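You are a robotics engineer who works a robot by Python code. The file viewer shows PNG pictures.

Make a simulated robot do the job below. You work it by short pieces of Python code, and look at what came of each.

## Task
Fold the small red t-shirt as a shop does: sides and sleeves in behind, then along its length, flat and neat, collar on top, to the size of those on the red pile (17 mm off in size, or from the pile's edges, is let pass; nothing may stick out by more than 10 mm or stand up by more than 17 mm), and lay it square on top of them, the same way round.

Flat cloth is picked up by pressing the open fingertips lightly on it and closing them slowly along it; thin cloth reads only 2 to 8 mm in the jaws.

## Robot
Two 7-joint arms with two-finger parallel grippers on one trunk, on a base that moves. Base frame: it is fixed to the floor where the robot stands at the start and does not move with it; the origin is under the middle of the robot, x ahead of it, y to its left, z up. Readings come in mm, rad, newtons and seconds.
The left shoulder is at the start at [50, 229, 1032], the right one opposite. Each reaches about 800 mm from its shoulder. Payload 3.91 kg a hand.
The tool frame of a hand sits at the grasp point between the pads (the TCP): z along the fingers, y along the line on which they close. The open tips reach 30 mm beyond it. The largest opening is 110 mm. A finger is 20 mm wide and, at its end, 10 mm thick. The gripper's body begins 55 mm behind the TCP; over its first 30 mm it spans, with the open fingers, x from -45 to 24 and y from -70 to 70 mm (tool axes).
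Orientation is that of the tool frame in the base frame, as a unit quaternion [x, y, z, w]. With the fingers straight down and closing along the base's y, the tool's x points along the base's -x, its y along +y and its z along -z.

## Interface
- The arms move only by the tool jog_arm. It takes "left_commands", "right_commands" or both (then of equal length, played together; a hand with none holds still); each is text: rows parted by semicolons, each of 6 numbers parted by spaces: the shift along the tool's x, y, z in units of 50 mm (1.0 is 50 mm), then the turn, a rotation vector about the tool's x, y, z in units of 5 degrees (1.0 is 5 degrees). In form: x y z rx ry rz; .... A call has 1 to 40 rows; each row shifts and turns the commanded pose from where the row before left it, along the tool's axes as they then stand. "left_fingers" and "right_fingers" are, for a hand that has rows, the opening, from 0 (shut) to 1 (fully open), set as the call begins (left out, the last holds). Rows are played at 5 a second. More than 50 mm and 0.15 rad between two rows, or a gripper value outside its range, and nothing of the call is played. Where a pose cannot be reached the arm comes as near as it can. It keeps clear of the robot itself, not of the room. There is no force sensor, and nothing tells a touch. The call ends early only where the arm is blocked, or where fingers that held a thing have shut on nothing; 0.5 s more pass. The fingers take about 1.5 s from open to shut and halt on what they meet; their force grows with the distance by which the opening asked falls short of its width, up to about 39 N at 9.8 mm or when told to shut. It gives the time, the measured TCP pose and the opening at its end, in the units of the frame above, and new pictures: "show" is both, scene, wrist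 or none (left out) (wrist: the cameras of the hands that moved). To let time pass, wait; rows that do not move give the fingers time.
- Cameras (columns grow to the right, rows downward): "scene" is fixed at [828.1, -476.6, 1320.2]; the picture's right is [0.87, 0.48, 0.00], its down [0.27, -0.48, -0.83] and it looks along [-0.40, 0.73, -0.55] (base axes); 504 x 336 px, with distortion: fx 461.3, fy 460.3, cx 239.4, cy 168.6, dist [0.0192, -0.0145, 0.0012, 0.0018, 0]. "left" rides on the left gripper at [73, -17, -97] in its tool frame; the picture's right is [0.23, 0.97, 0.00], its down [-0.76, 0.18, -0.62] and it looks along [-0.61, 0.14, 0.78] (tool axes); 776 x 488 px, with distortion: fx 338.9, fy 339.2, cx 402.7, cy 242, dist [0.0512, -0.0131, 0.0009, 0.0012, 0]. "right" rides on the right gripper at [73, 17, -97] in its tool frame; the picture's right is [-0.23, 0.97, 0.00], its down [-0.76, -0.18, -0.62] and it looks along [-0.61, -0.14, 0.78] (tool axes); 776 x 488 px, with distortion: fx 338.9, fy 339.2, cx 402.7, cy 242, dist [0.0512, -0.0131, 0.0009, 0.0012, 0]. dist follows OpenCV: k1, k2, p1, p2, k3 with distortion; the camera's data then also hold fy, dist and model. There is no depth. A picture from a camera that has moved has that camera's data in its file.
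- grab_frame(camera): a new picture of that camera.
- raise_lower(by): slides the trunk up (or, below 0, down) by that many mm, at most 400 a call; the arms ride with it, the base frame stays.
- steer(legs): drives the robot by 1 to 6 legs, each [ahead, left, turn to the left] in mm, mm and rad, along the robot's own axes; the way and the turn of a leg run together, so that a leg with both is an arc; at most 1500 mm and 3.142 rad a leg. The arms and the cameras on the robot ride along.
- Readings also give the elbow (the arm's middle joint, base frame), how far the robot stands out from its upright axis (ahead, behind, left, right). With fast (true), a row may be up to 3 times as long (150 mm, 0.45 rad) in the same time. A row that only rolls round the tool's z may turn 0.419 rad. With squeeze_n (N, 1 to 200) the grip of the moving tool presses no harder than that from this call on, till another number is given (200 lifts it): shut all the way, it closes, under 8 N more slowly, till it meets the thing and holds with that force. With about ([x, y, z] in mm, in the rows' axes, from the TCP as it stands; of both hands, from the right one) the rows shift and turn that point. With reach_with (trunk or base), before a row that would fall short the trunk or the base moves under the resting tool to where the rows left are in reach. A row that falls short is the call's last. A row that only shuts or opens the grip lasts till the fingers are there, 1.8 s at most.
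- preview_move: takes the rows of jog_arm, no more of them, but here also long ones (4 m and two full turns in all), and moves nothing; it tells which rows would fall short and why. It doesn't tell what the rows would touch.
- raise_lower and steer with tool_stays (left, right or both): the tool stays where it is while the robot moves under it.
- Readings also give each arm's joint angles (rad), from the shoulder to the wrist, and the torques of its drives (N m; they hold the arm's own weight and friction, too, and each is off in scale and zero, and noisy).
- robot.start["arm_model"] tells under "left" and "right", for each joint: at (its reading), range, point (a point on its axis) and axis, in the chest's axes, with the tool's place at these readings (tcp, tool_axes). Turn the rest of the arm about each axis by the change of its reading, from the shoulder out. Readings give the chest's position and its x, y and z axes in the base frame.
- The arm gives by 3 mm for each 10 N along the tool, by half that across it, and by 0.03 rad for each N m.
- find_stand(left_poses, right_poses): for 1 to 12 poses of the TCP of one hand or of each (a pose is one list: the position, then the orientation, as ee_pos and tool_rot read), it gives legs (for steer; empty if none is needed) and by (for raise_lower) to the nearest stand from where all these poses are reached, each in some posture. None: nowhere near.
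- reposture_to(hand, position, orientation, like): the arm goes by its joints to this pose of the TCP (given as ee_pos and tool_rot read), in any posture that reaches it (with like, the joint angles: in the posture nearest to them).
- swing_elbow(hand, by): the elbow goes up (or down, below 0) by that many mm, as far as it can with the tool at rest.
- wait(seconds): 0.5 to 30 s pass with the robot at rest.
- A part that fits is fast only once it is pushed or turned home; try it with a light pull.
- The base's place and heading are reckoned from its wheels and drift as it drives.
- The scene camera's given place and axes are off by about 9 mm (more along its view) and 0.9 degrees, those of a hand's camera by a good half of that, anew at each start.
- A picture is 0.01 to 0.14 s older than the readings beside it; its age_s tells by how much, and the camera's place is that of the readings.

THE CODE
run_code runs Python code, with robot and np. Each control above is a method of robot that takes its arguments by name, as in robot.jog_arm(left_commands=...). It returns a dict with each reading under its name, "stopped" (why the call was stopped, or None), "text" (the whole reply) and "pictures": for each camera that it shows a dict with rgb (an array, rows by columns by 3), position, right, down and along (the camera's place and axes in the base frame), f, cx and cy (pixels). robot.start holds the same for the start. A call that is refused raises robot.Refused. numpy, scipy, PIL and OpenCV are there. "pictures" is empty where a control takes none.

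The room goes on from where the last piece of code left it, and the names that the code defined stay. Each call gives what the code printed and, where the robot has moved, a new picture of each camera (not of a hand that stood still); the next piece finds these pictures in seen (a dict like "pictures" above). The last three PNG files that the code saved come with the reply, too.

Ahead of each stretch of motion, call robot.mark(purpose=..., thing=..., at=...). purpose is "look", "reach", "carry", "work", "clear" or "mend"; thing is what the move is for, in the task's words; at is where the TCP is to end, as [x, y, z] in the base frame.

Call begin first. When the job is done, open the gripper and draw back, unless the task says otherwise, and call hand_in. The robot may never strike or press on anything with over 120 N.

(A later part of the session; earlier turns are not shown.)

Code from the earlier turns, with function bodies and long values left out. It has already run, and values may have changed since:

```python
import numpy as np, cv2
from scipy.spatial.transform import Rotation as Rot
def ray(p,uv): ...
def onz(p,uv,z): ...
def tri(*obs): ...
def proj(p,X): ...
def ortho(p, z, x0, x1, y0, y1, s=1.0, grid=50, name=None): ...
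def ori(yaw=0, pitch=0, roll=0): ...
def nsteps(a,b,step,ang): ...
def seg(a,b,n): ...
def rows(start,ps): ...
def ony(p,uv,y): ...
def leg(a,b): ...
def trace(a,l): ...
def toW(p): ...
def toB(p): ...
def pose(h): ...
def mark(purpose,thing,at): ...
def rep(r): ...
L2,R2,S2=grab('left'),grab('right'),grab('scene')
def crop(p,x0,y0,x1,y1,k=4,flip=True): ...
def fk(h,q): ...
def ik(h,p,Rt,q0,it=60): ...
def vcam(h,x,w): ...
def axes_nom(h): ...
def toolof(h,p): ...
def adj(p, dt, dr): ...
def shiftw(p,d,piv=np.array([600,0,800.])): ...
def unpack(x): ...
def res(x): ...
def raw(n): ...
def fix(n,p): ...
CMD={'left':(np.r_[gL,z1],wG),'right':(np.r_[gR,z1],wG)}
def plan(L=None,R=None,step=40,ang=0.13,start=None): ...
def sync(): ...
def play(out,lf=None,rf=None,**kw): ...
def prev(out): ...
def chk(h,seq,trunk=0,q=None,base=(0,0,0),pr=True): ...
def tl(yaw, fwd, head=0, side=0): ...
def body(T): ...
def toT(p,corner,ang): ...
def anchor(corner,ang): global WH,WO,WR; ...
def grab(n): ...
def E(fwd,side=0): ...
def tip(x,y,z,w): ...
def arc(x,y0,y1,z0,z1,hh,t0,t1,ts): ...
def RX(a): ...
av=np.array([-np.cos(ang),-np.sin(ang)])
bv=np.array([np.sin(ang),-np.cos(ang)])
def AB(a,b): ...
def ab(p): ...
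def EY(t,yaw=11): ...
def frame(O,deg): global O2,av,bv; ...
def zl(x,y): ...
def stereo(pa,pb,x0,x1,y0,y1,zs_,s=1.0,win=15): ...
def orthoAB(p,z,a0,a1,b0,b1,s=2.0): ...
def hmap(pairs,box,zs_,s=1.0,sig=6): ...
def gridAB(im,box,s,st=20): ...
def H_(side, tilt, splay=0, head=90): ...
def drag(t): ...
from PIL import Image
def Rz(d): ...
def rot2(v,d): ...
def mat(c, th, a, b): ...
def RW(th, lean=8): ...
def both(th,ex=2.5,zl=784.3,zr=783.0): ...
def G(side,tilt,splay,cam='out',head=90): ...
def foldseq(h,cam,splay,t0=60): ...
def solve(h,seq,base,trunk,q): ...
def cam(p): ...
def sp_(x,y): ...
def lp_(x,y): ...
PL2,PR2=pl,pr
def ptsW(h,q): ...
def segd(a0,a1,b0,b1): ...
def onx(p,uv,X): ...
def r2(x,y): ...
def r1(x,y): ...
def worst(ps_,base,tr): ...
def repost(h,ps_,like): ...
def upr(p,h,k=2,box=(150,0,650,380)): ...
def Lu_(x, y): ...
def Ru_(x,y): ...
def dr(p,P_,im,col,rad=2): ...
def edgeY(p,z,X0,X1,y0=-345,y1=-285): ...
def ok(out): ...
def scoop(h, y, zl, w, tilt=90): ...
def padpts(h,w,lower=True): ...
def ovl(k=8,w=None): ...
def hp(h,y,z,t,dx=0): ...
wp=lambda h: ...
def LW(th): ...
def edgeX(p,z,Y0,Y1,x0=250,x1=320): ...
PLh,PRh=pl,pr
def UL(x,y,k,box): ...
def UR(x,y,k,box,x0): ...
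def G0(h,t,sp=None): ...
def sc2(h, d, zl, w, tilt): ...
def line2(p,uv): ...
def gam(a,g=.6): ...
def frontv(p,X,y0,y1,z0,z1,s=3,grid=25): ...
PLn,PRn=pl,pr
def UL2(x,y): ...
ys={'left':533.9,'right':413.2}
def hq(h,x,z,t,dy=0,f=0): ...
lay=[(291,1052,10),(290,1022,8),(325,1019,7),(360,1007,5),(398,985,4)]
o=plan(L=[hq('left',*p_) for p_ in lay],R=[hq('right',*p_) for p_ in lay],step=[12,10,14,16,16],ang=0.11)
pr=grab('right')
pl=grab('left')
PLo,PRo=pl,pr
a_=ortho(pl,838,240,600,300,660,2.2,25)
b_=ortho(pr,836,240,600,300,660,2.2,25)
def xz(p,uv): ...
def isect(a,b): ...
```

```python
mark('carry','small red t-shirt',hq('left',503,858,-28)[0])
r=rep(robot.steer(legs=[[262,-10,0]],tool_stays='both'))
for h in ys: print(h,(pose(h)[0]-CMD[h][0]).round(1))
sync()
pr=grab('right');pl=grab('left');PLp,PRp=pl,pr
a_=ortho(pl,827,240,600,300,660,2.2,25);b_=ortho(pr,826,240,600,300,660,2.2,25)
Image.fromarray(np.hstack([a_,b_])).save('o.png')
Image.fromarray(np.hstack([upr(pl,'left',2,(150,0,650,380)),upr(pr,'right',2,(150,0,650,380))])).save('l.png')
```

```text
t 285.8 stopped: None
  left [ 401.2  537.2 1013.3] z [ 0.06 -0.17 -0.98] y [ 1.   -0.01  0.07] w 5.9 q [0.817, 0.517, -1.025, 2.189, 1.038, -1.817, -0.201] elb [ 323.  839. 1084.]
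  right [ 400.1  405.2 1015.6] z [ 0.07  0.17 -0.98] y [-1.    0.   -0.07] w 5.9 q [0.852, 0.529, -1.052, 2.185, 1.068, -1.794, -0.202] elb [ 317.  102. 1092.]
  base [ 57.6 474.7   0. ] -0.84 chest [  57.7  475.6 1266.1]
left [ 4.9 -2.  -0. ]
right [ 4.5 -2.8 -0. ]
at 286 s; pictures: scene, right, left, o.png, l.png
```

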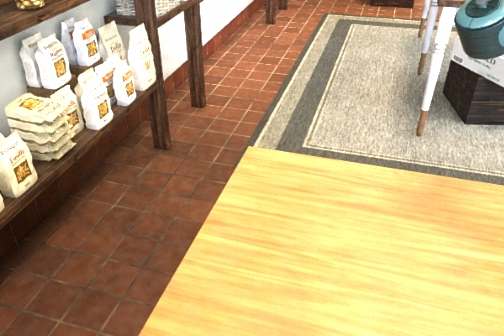

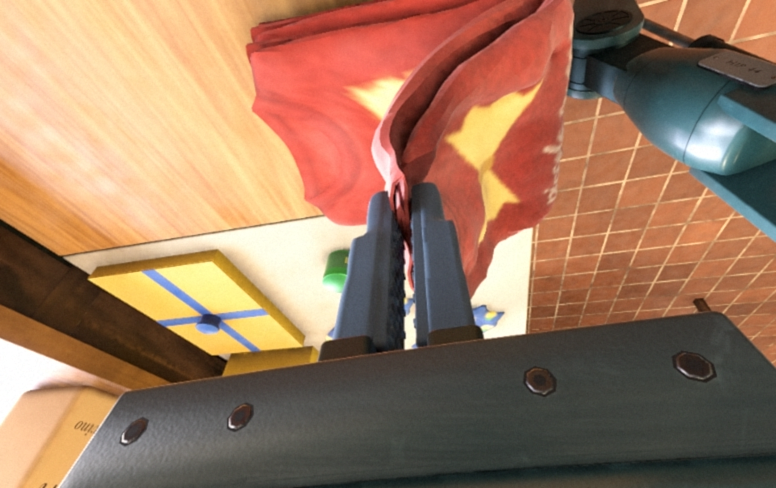

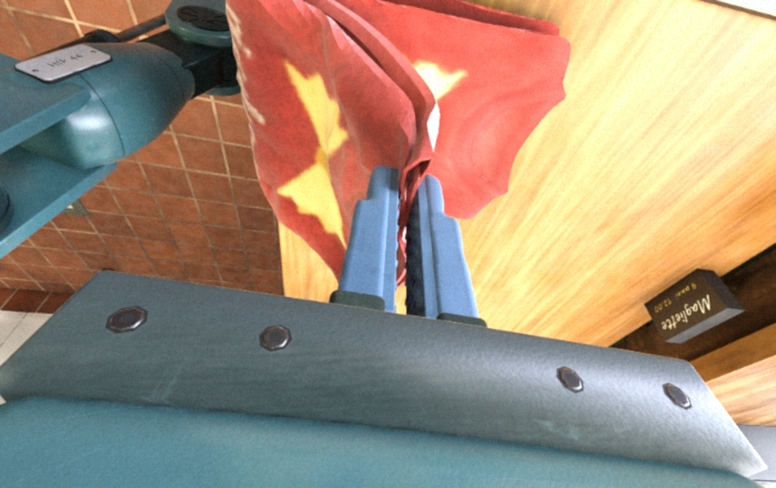

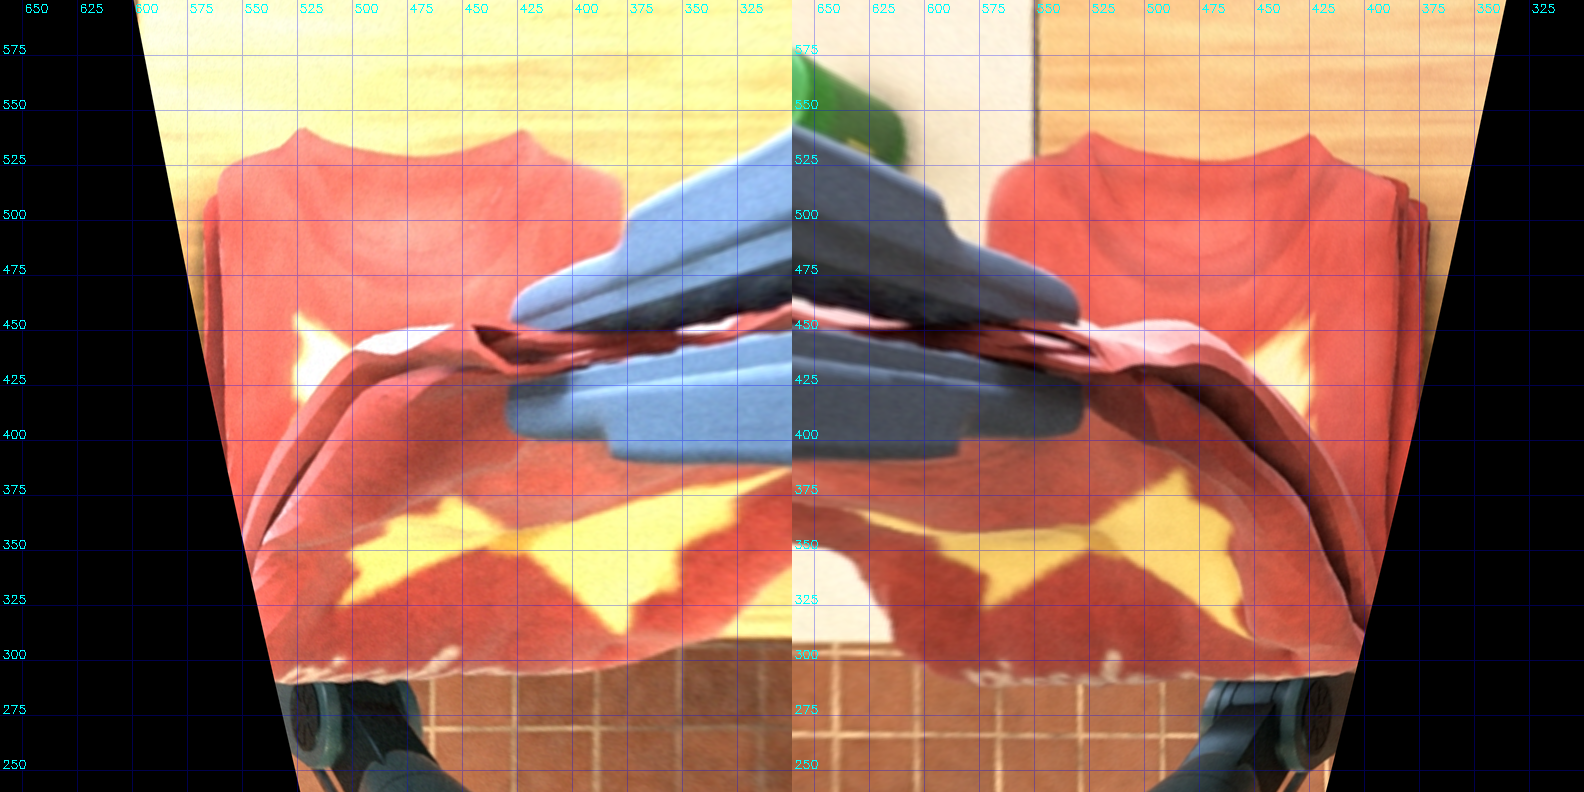

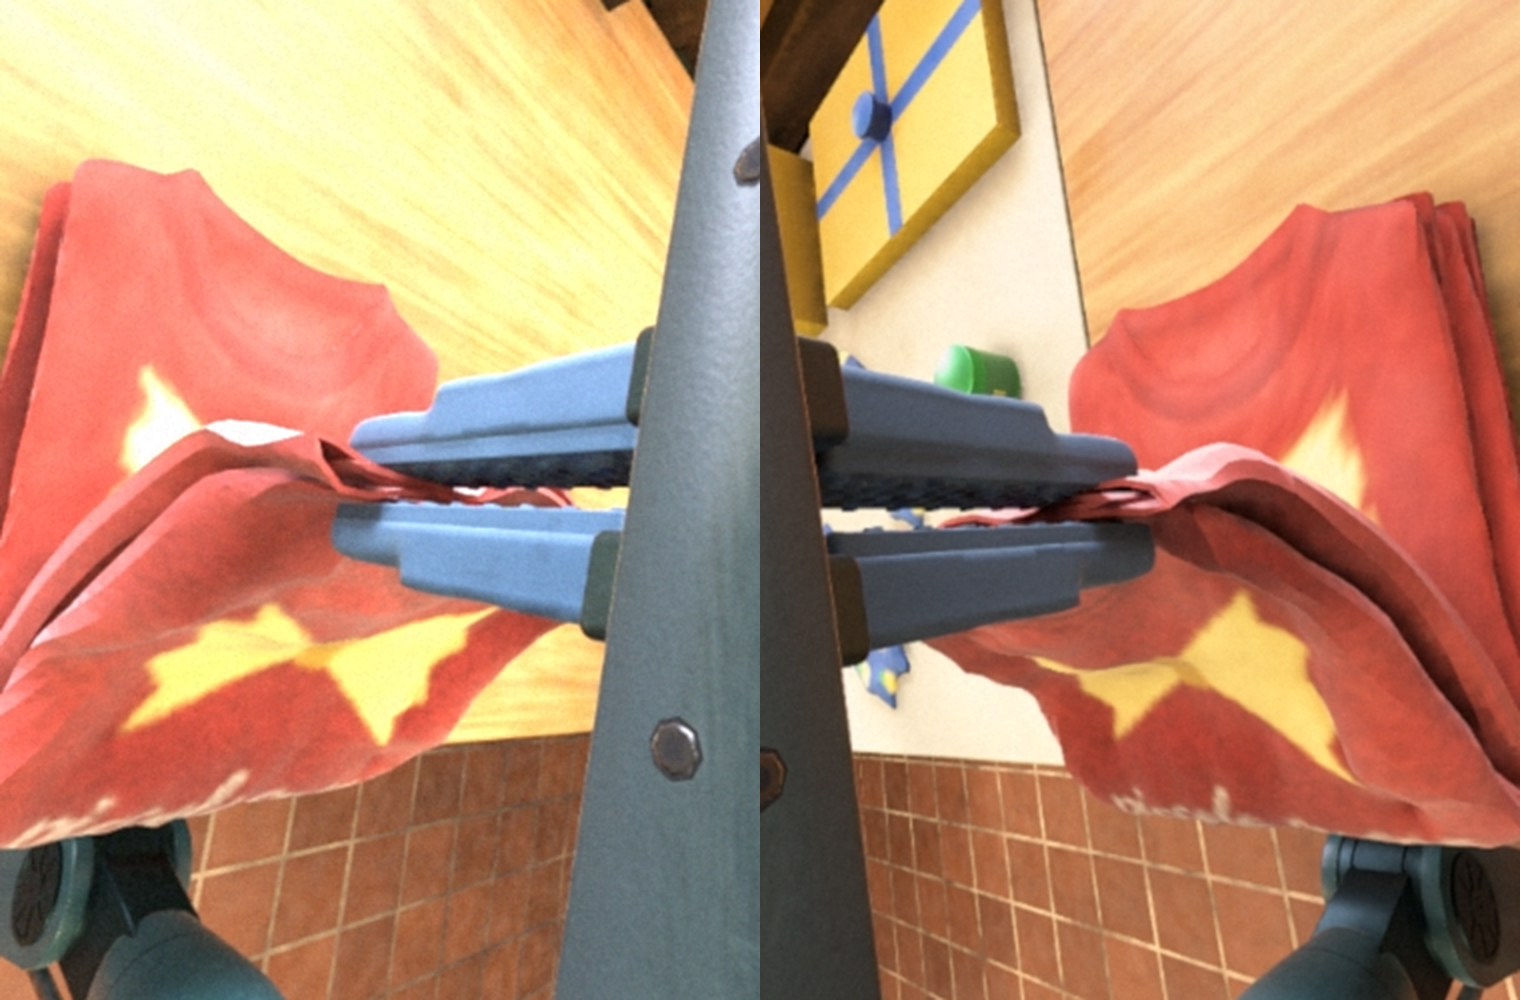

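```python
ys={'left':533.8,'right':412.8}
lay=[(420,985,0,0,0),(446,960,-9,0,.15),(473,930,-18,0,.35),(496,893,-27,0,.65),(502,870,-32,0,.85)]
o=plan(L=[hq('left',*p_) for p_ in lay],R=[hq('right',*p_) for p_ in lay],step=[12,15,15,15,12],ang=0.09);print(len(o['left']))
if ok(o):
    mark('carry','small red t-shirt',hq('left',506,850,-32)[0]);r=play(o)
pr=grab('right');pl=grab('left');PLq,PRq=pl,pr
a_=ortho(pl,845,240,600,300,660,2.2,25);b_=ortho(pr,844,240,600,300,660,2.2,25)
Image.fromarray(np.hstack([a_,b_])).save('o.png')
```

```text
15
every row is in reach
t 289.5 stopped: None
  left [516.  540.  895.7] z [-0.52 -0.17 -0.84] y [ 0.85  0.   -0.53] w 5.9 q [0.958, 0.187, -1.082, 0.944, 1.368, -1.796, -0.836] elb [ 368.  740. 1097.]
  right [518.9 407.9 894.1] z [-0.52  0.17 -0.83] y [-0.85 -0.01  0.53] w 5.9 q [0.993, 0.14, -1.126, 0.859, 1.391, -1.784, -0.887] elb [ 368.  216. 1105.]
  base [ 57.7 474.7   0. ] -0.84 chest [  57.4  475.7 1266.5]
   left off aim [-0.2  1.  -0. ] 0.3 tq [11.6, -0.84, 3.39, 0.26]
   right off aim [-0.2  0.4 -0.3] 0.3 tq [13.49, -1.03, 3.75, 2.65]
at 290 s; pictures: scene, right, left, o.png
```

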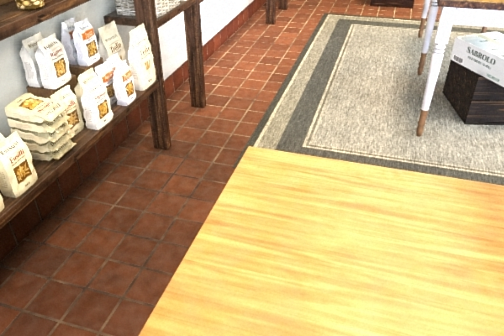

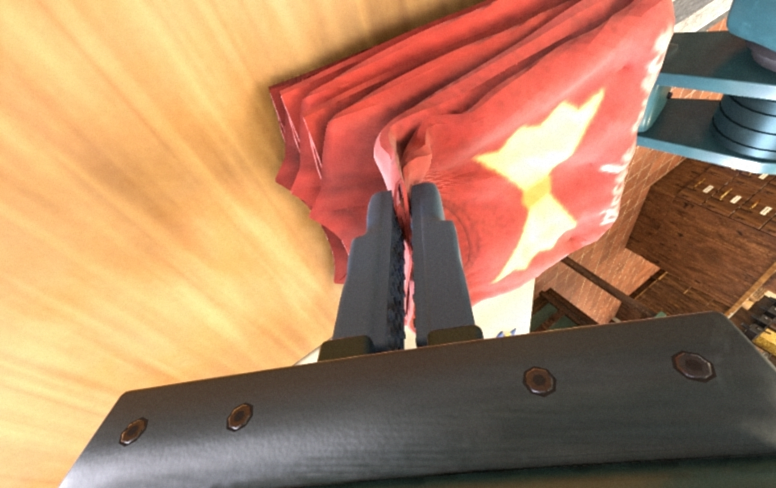

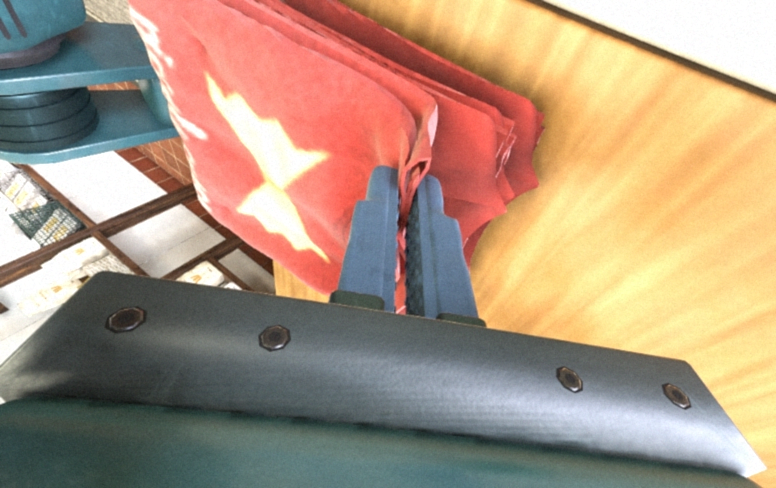

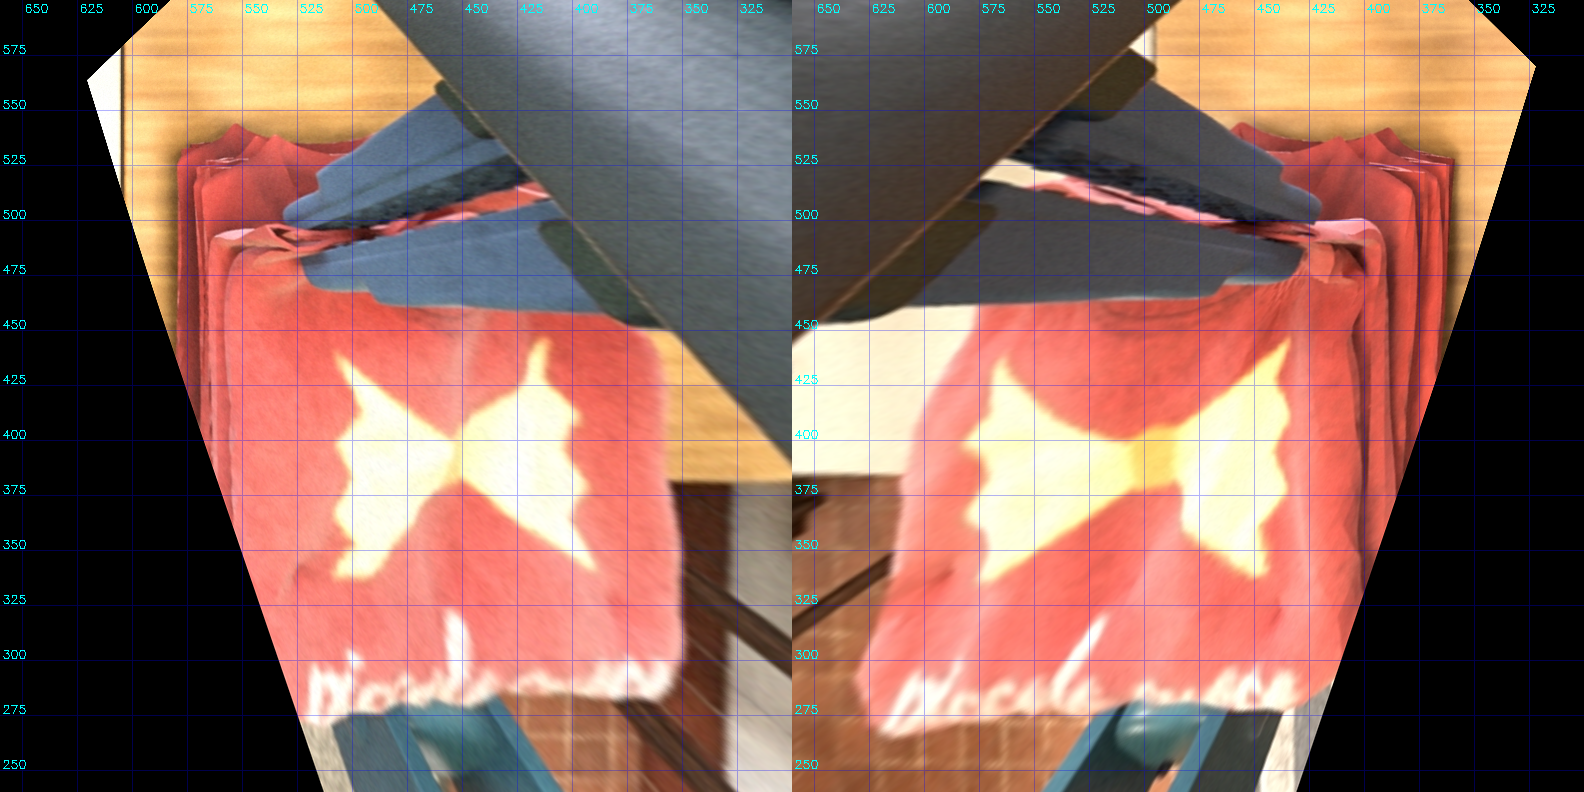

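```python
def o2p(p,z,x,y,x1=600,y1=660,s=2.2,off=0): return tuple(proj(p,np.array([[x1-y/s,y1-(x-off)/s,z]]))[0])
for n_,l_,r_ in[('l top',(454,612),(1104,616)),('bow UL',(338,353),(1006,358)),('bow UR',(546,340),(1288,340)),('bow LL',(335,578),(980,584)),('bow LR',(597,570),(1267,574)),('p',(314,722),(885,735))]:
    print(n_,tri((pl,o2p(pl,845,*l_)),(pr,o2p(pr,844,*r_,off=792))))
print(pl['position'].round(),pr['position'].round())
Image.fromarray(np.hstack([upr(pl,'left',2,(100,0,700,330)),upr(pr,'right',2,(100,0,700,330))])).save('l.png')
```

```text
l top (array([359.9, 483. , 866.3]), [0.4, 0.4])
bow UL (array([454.8, 523.9, 863.7]), [0.2, 0.2])
bow UR (array([452.5, 426.2, 853.2]), [0.4, 0.4])
bow LL (array([373.1, 528.1, 866.7]), [0.1, 0.1])
bow LR (array([371.8, 424.4, 863.8]), [0.3, 0.3])
p (array([336.3, 543. , 875. ]), [0.1, 0.1])
[545. 626. 972.] [547. 320. 968.]
at 290 s; pictures: l.png
```

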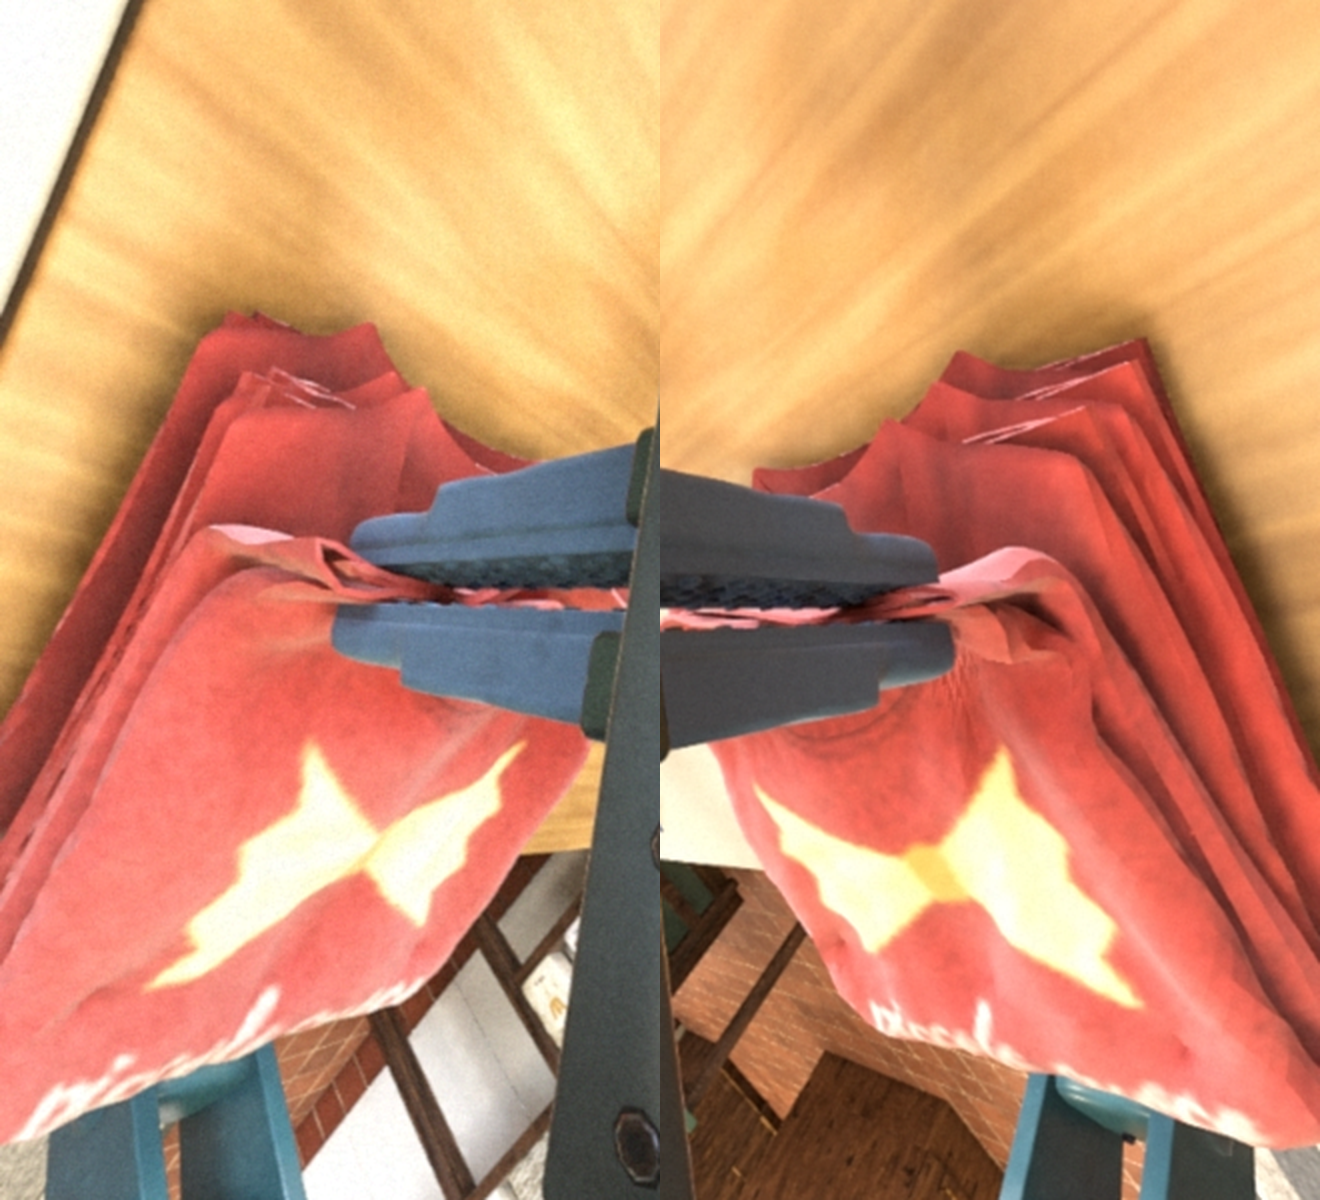

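```python
lay=[(504,860,-33,0,.95),(505,851,-34,0,1)]
o={h:[hq(h,*p_) for p_ in lay] for h in ys}
o2={h:[hq(h,508,855,-34,0,1),hq(h,511,858,-34,0,1)] for h in ys}
def back(h):
    sg=1 if h=='left' else -1
    return [hq(h,524,872,-34,sg*2,1),hq(h,540,893,-30,sg*6,1),hq(h,535,930,-20,sg*14,1),hq(h,455,1000,0,sg*25,1)]
o3=plan(L=back('left'),R=back('right'),step=[10,14,22,30],start={h:o2[h][-1] for h in ys})
if ok({h:o[h]+o2[h]+o3[h] for h in ys}):
    r=play(o)
    mark('clear','small red t-shirt',o3['left'][-1][0])
    r=play(o2,lf=.27,rf=.27,squeeze_n=200)
    r=play(o3,lf=.33,rf=.33)
pr=grab('right');pl=grab('left');PLr,PRr=pl,pr
a_=ortho(pl,855,260,600,330,620,2.7,25);b_=ortho(pr,855,260,600,330,620,2.7,25)
Image.fromarray(np.hstack([a_,b_])).save('o.png')
Image.fromarray(np.hstack([upr(pl,'left',2,(150,0,650,380)),upr(pr,'right',2,(150,0,650,380))])).save('l.png')
```

```text
every row is in reach
t 294.4 stopped: None
  left [520.2 539.1 876.7] z [-0.55 -0.17 -0.82] y [ 0.83 -0.   -0.56] w 6.0 q [0.969, 0.12, -1.091, 0.771, 1.363, -1.782, -0.932] elb [ 372.  720. 1099.]
  right [523.7 407.5 875.4] z [-0.55  0.17 -0.82] y [-0.83 -0.    0.56] w 5.9 q [1.005, 0.066, -1.136, 0.675, 1.381, -1.772, -0.984] elb [ 371.  239. 1107.]
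  base [ 57.7 474.7   0. ] -0.84 chest [  57.2  475.5 1266.6]
   left off aim [0.4 0.  0.2] 0.1 tq [10.96, -0.76, 2.76, 0.37]
   right off aim [ 0.4 -0.1  0.9] 0.3 tq [13.28, -1.95, 3.05, 2.11]
t 295.2 stopped: None
  left [525.9 538.9 883.8] z [-0.55 -0.17 -0.82] y [ 0.83 -0.   -0.56] w 30.0 q [0.986, 0.112, -1.087, 0.752, 1.365, -1.794, -0.939] elb [ 375.  717. 1103.]
  right [529.1 407.8 881.2] z [-0.55  0.17 -0.82] y [-0.83 -0.    0.56] w 29.9 q [1.025, 0.051, -1.133, 0.641, 1.381, -1.78, -0.998] elb [ 374.  245. 1112.]
  base [ 57.7 474.7   0. ] -0.84 chest [  57.4  475.5 1266.5]
   left off aim [ 0.2 -0.1  0.3] 0.3 tq [11.63, -1.37, 3.09, 0.4]
   right off aim [-0.2  0.2 -0.3] 0.1 tq [14.24, -1.13, 3.39, 2.95]
t 297.8 stopped: None
  left [ 452.8  564.2 1031. ] z [ 0.   -0.17 -0.98] y [1.   0.01 0.  ] w 36.0 q [0.951, 0.583, -1.007, 2.011, 1.227, -1.768, -0.33] elb [ 338.  858. 1119.]
  right [ 456.8  382.4 1028.8] z [ 0.01  0.18 -0.98] y [-1.    0.   -0.01] w 35.9 q [0.986, 0.571, -1.047, 1.976, 1.234, -1.737, -0.361] elb [ 333.   90. 1125.]
  base [ 57.6 474.7   0. ] -0.84 chest [  57.8  475.3 1265.7]
   left off aim [-0.5  0.2  0.5] 0.3 tq [8.43, 0.29, 4.71, -0.73]
   right off aim [ 0.1 -0.2  0.3] 0.5 tq [10.97, -0.25, 5.11, 2.0]
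at 298 s; pictures: scene, right, left, o.png, l.png
```

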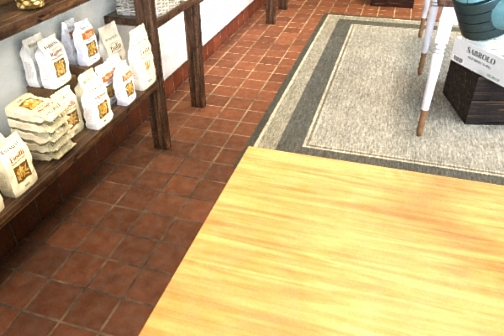

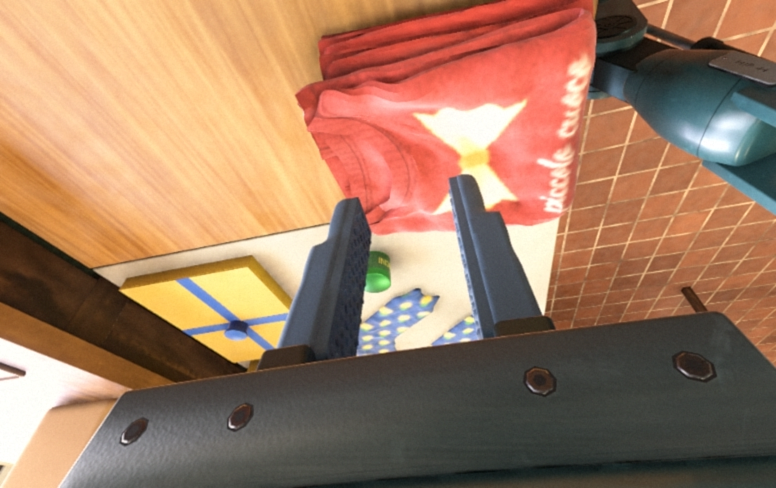

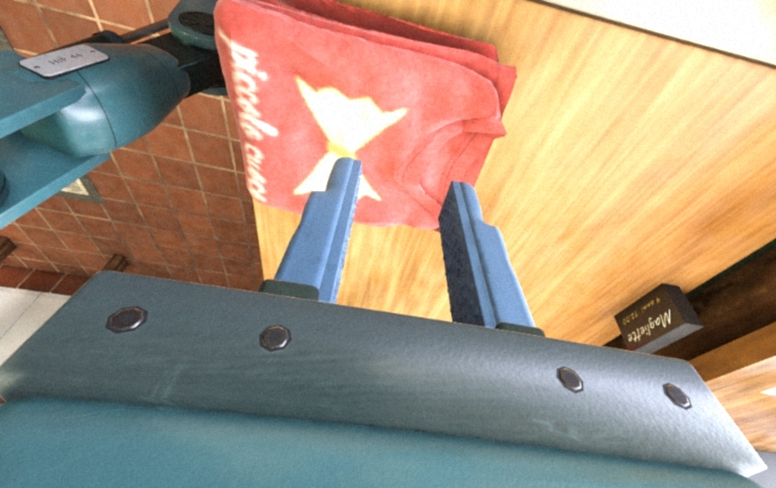

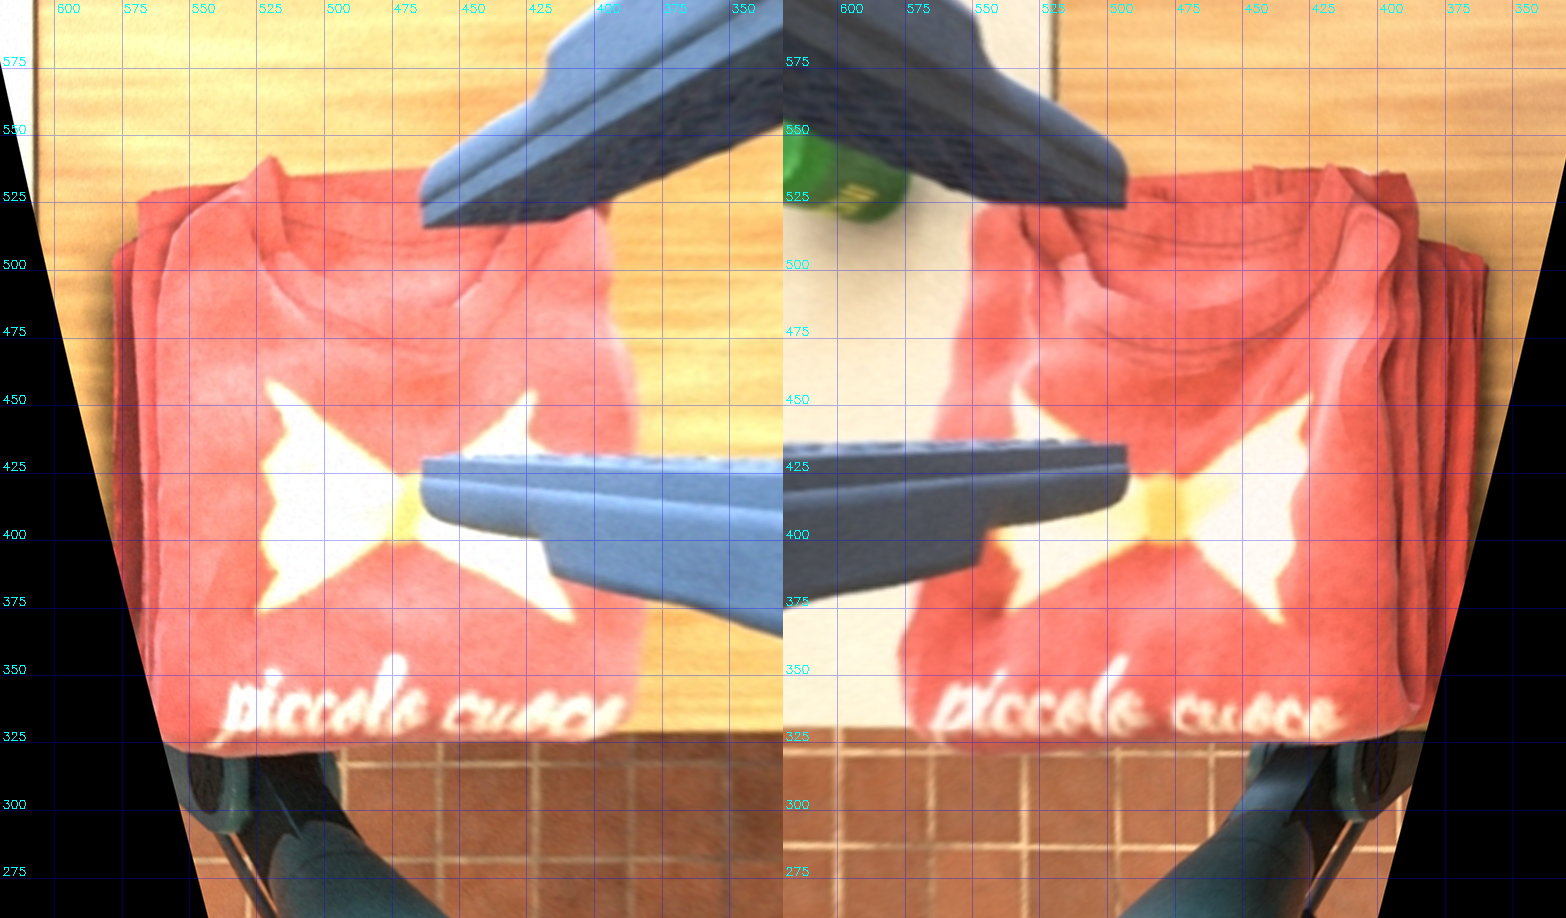

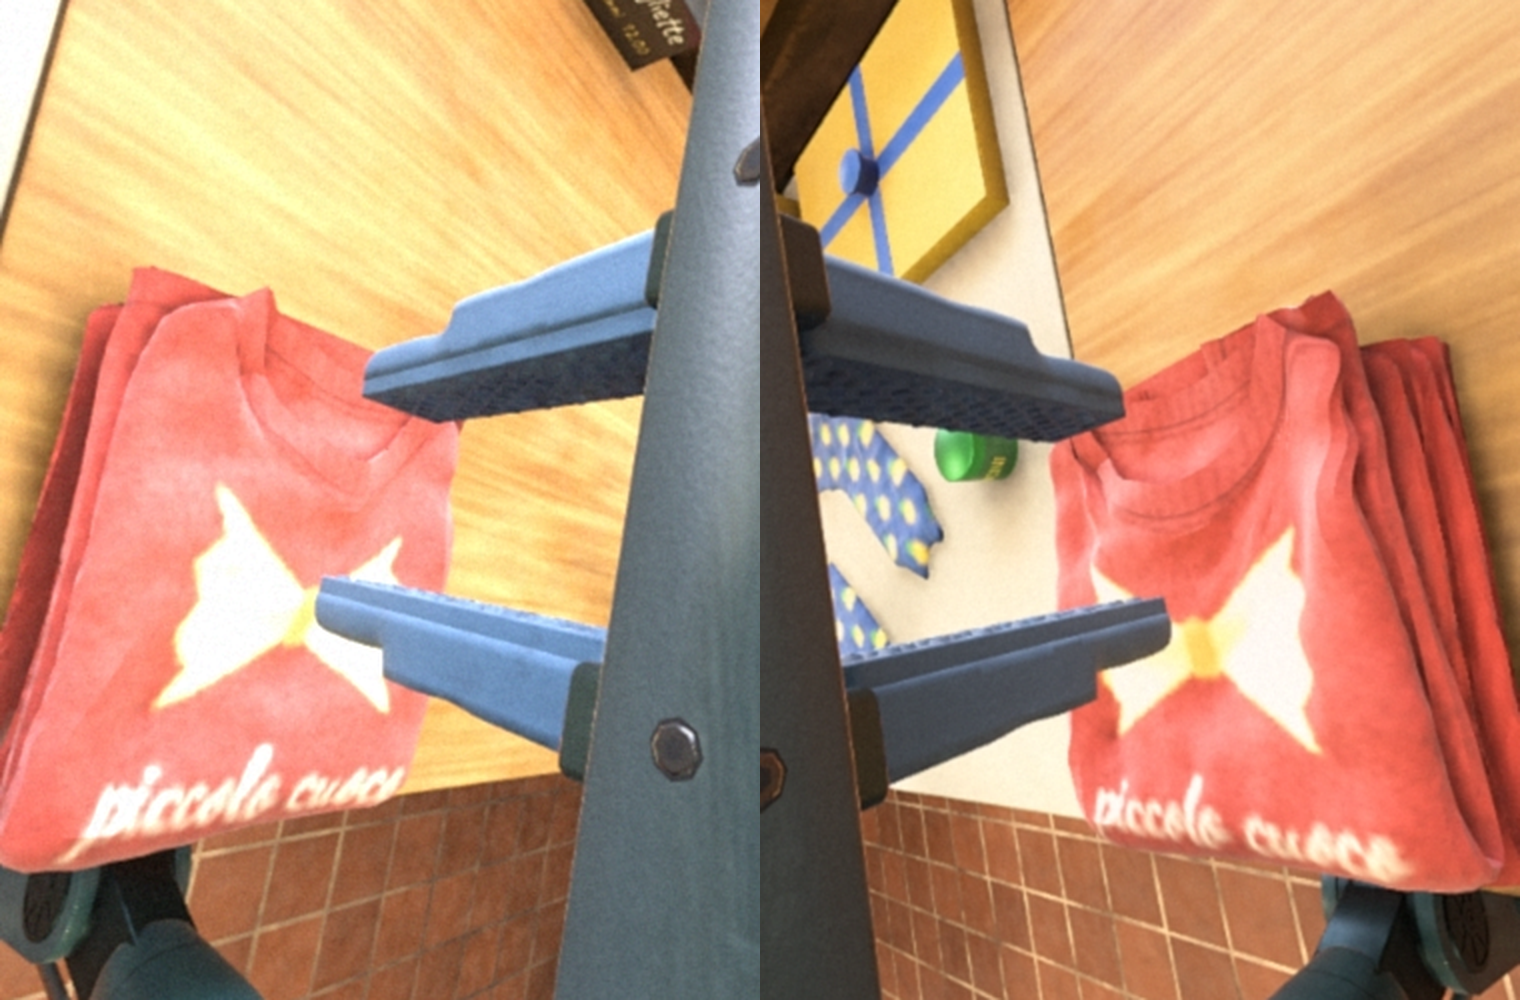

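```python
Image.fromarray(np.vstack([upr(pl,'left',5,(420,40,550,250)),upr(pr,'right',5,(275,20,405,230))])).save('l.png')
frame((290,600),180)
print(av,bv)
def orthoXY(p,z,x0,x1,y0,y1,s=1.0):
    X,Y=np.meshgrid(np.arange(x1,x0,-1/s),np.arange(y1,y0,-1/s),indexing='ij')
    uv=proj(p,np.c_[X.ravel(),Y.ravel(),np.broadcast_to(z,X.shape).ravel()]).astype(np.float32)
    return cv2.remap(p['rgb'],uv[:,0].reshape(X.shape),uv[:,1].reshape(X.shape),cv2.INTER_CUBIC)
def hm2(pairs,box,zs_,sig=6,s=1.0):
    sc=[]
    for z in zs_:
        t=0
        for pa,pb in pairs:
            im=[]
            for p in(pa,pb):
                u=np.log(orthoXY(p,z,*box,s).astype(np.float32)[...,1]+8);u=cv2.GaussianBlur(u,(0,0),1.0*s)-cv2.GaussianBlur(u,(0,0),4*s);im.append(np.tanh(u/0.03))
            f=lambda u:cv2.GaussianBlur(u,(0,0),sig*s)
            t=t+f(im[0]*im[1])/np.sqrt(f(im[0]**2)*f(im[1]**2)+1e-6)
        sc.append(t/len(pairs))
    sc=np.array(sc);return np.array(zs_)[sc.argmax(0)],sc.max(0)
def show(H__,C__,box,z0,th=.35,st=12):
    print('    ',' '.join('%3d'%(box[3]-b) for b in range(0,box[3]-box[2],st)))
    for a in range(0,box[1]-box[0],st): print('%4d'%(box[1]-a),' '.join('%3d'%(H__[a,b]-z0) if C__[a,b]>th else '  .' for b in range(0,box[3]-box[2],st)))
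BOX=(312,546,378,570)
H1,C1=hm2([(pl,pr)],BOX,list(range(830,885)),7);show(H1,C1,BOX,800)
H0,C0_=hm2([(PLp,PRp),(PLo,PRo)][:1],(430,546,378,570),list(range(815,850)),8);show(H0,C0_,(430,546,378,570),800)
```

```text
[ 1. -0.] [0. 1.]
     570 558 546 534 522 510 498 486 474 462 450 438 426 414 402 390
 546   .  83   .   .  61  39  39  40  39  40  53   .  57  51  36   .
 534   .   .   .   .   .   .  44  50  47  40   .  72  59   .  30   .
 522   .   .   .  44  44  82  84  54  55  45  84   .   .   .  55   .
 510   .  45   .  58  44  84  84  47  46  45  42   .  37  53  32   .
 498  46  45  53   .   .  43  39  37  62  45  48  34  35  51   .   .
 486  71  60  60  63   .   .  61  61  61  49  50  52  51  51   .  52
 474  70   .  60  65  66  63  66  66  66  60   .  41  41   .   .  40
 462   .   .   .  56   .  66  67  67  66  60  59  57  38   .   .   .
 450  30   .   .   .  68  68  67  67  61  59  59  58  58  50  68  60
 438   .   .  68   .   .  68   .   .  62  60  59  59  58   .  68   .
 426   .   .   .   .   .   .   .   .  64   .   .   .   .   .   .   .
 414   .   .   .   .   .   .  35  64  69  30  30   .   .   .   .   .
 402  38   .   .  68  65  65  64  63  58  58  64   .   .  63   .   .
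 390   .   .  35  65  65  66  65  63  61  62  66  68   .   .  37   .
 378   .   .  71  64  64  66  66  65  63  63  68  71  73  42   .   .
 366  30   .  71  68   .   .  70  69  69  69  71  71  72  73   .   .
 354  30  31  72  69  71  71  71  71  71  70  71  71  72  73  66   .
 342  54   .  72  72  72  71  70  71  70  70  70  70  71  72   .  72
 330  84  84  84  84  41  41  56  32  42  35  50  31  70  71  55  65
 318  62  63  64  84  54  33   .  31  35  35  32  81   .   .  32   .
     570 558 546 534 522 510 498 486 474 462 450 438 426 414 402 390
 546  29   .  22  26  28  30  32  27  31  15  17  20  22  30   .   .
 534  30  28  24  26  29  31  34  35  33  15  19  20  29  31  32   .
 522  30  29  26  30  32  33  36  39  40  24  23  20  30  31  34  34
 510  30  30  32  34  33  33  36  40  25  25  26  29  30  30  34   .
 498  29   .   .  33  33  32  31  27  26  27  29  30  30  31   .   .
 486  49   .   .   .  33  33  33  33  29  27  29  30  31  32   .   .
 474   .   .   .   .  34  34  35  35  30  28  31  31   .   .   .   .
 462   .   .   .   .  33  34  36  37  33  33  33   .   .   .   .   .
 450   .   .   .   .   .  19   .  49  37   .   .   .   .   .   .   .
 438   .   .   .   .   .  23   .  49  41  42  42   .   .   .   .   .
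at 298 s; pictures: l.png
```

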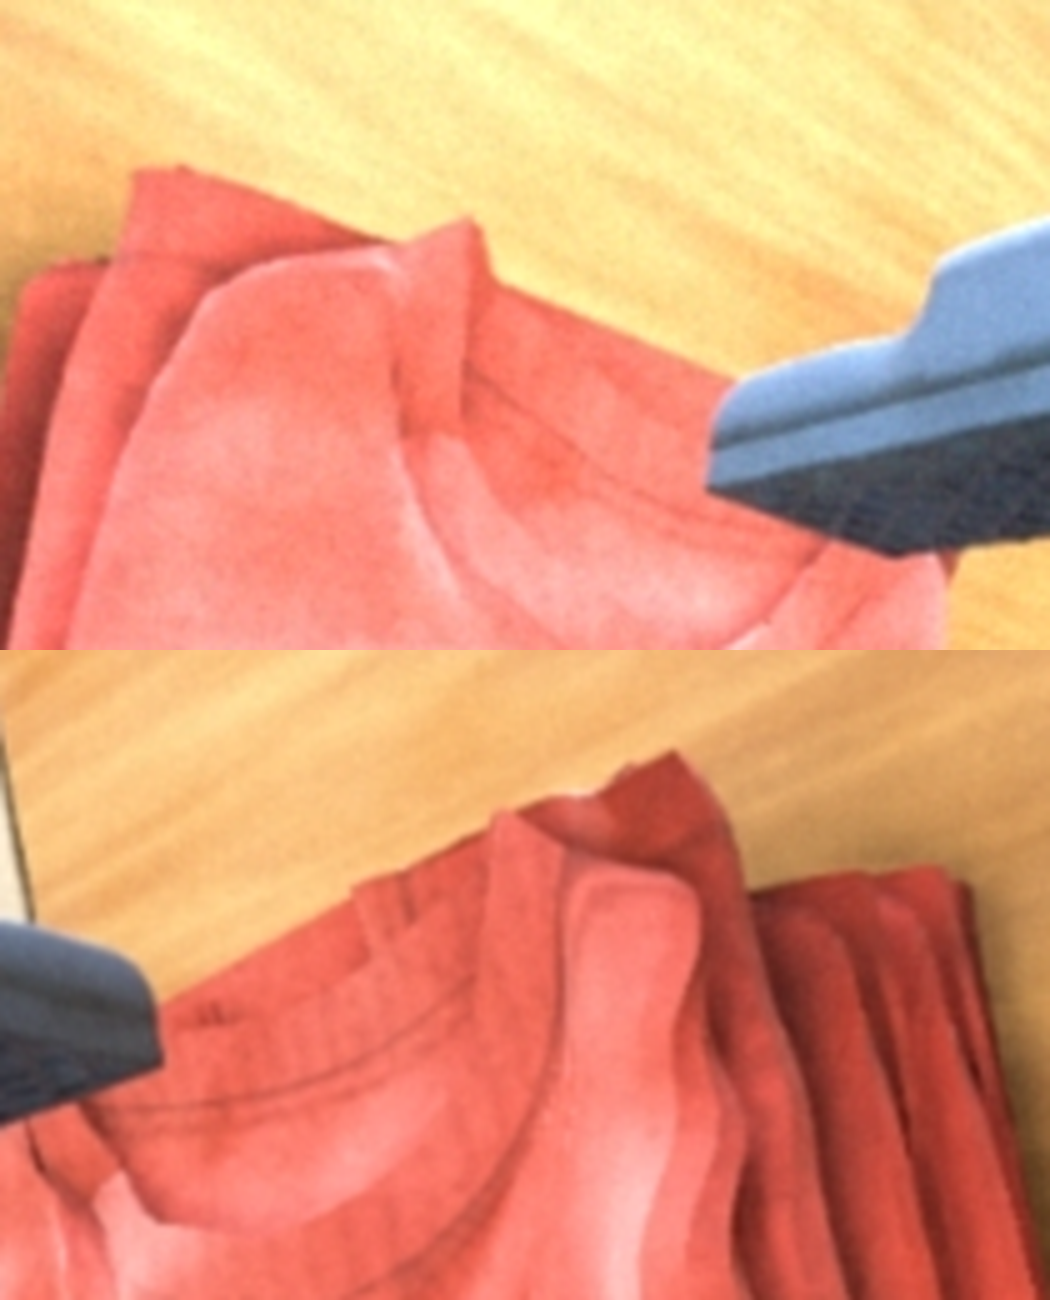

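```python
print('can top',tri((PRn,Ru_(1113,394)),(PRr,Ru_(957,452))),tri((PRn,Ru_(1113,394)),(PRq,(0,0))) if 0 else '')
print('can base',np.round(onz(PRn,Ru_(1143,412),780)),np.round(onz(PRn,Ru_(1160,395),780)),np.round(onz(PRn,Ru_(1138,434),780)))
for z in(820,830,840,850): print(z,np.round(onz(PRn,Ru_(1113,394),z)),np.round(onz(L2,(703,287),z)))
SG2={'left':1,'right':-1}
def SW(h,p,yaw=0):
    sg=SG2[h];a_=np.radians(p);z_=np.array([0,-sg*np.cos(a_),-np.sin(a_)]);x_=np.array([1.,0,0])
    return Rz(yaw*sg)*Rot.from_matrix(np.c_[x_,np.cross(z_,x_),z_])
def sd(h,X,Y,zl,w,p=50): # lower pad's tip at (X,Y,zl)
    sg=SG2[h];a_=np.radians(p);return tip(X,Y-sg*w/2*np.sin(a_),zl+w/2*np.cos(a_),SW(h,p))
pre={'left':sd('left',490,578,868,36),'right':sd('right',490,376,868,36)}
o=plan(L=[pre['left']],R=[pre['right']],step=25,ang=0.14);print(len(o['left']));ok(o)
for h in pre: chk(h,[o[h][len(o[h])//2],pre[h]],trunk=234,base=(57.6,475,-.84))
```

```text
can top (array([562. , 683.2, 816.5]), [0.6, 0.6]) 
can base [559. 682. 780.] [569. 663. 780.] [539. 688. 780.]
820 [560. 681. 820.] [524. 652. 820.]
830 [552. 671. 830.] [517. 638. 830.]
840 [544. 661. 840.] [510. 623. 840.]
850 [536. 651. 850.] [503. 609. 850.]
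12
every row is in reach
left [475. 575. 956.] err 0.0 [ 0.81  0.8  -1.11  1.95  1.22 -1.16 -1.46] elb [ 221.  440. 1114.]
left [490. 583. 903.] err 0.0 [ 0.72  0.79 -1.12  1.68  1.55 -0.98 -2.54] elb [ 210.  436. 1098.]
right [476. 376. 955.] err 0.0 [ 0.85  0.76 -1.15  1.92  1.23 -1.16 -1.48] elb [ 232. -430. 1115.]
right [490. 371. 903.] err 0.0 [ 0.76  0.74 -1.15  1.65  1.55 -0.98 -2.55] elb [ 221. -425. 1097.]
at 298 s; pictures: scene
```

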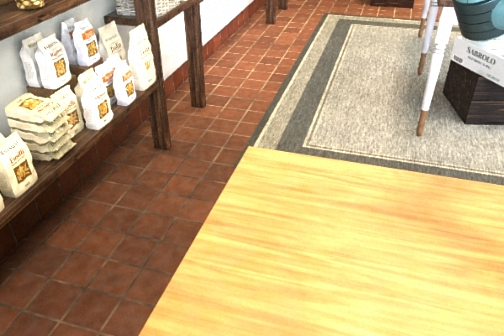

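```python
mark('mend','small red t-shirt',pre['left'][0])
r=play(o,lf=36/110,rf=36/110)
pr=grab('right');pl=grab('left');PLs,PRs=pl,pr
Image.fromarray(np.vstack([crop(pl,130,0,700,330,2,True),crop(pr,100,0,670,330,2,True)])).save('l.png')
```

```text
t 300.5 stopped: None
  left [490.5 583.7 902.8] z [ 0.   -0.64 -0.77] y [-0.   -0.77  0.64] w 36.0 q [0.675, 0.77, -1.049, 1.681, 1.522, -1.012, -2.548] elb [ 268.  905. 1089.]
  right [490.2 371.2 902.3] z [-0.    0.64 -0.77] y [ 0.   -0.77 -0.64] w 35.9 q [0.712, 0.73, -1.087, 1.653, 1.522, -1.018, -2.55] elb [ 268.   50. 1088.]
  base [ 57.7 474.7   0. ] -0.84 chest [  57.9  475.5 1265.7]
   left off aim [0.5 0.2 0.2] 0.1 tq [7.82, 1.75, 4.93, 0.61]
   right off aim [ 0.2  0.7 -0.3] 0.2 tq [10.14, 1.88, 5.65, 2.99]
at 300 s; pictures: scene, right, left, l.png
```

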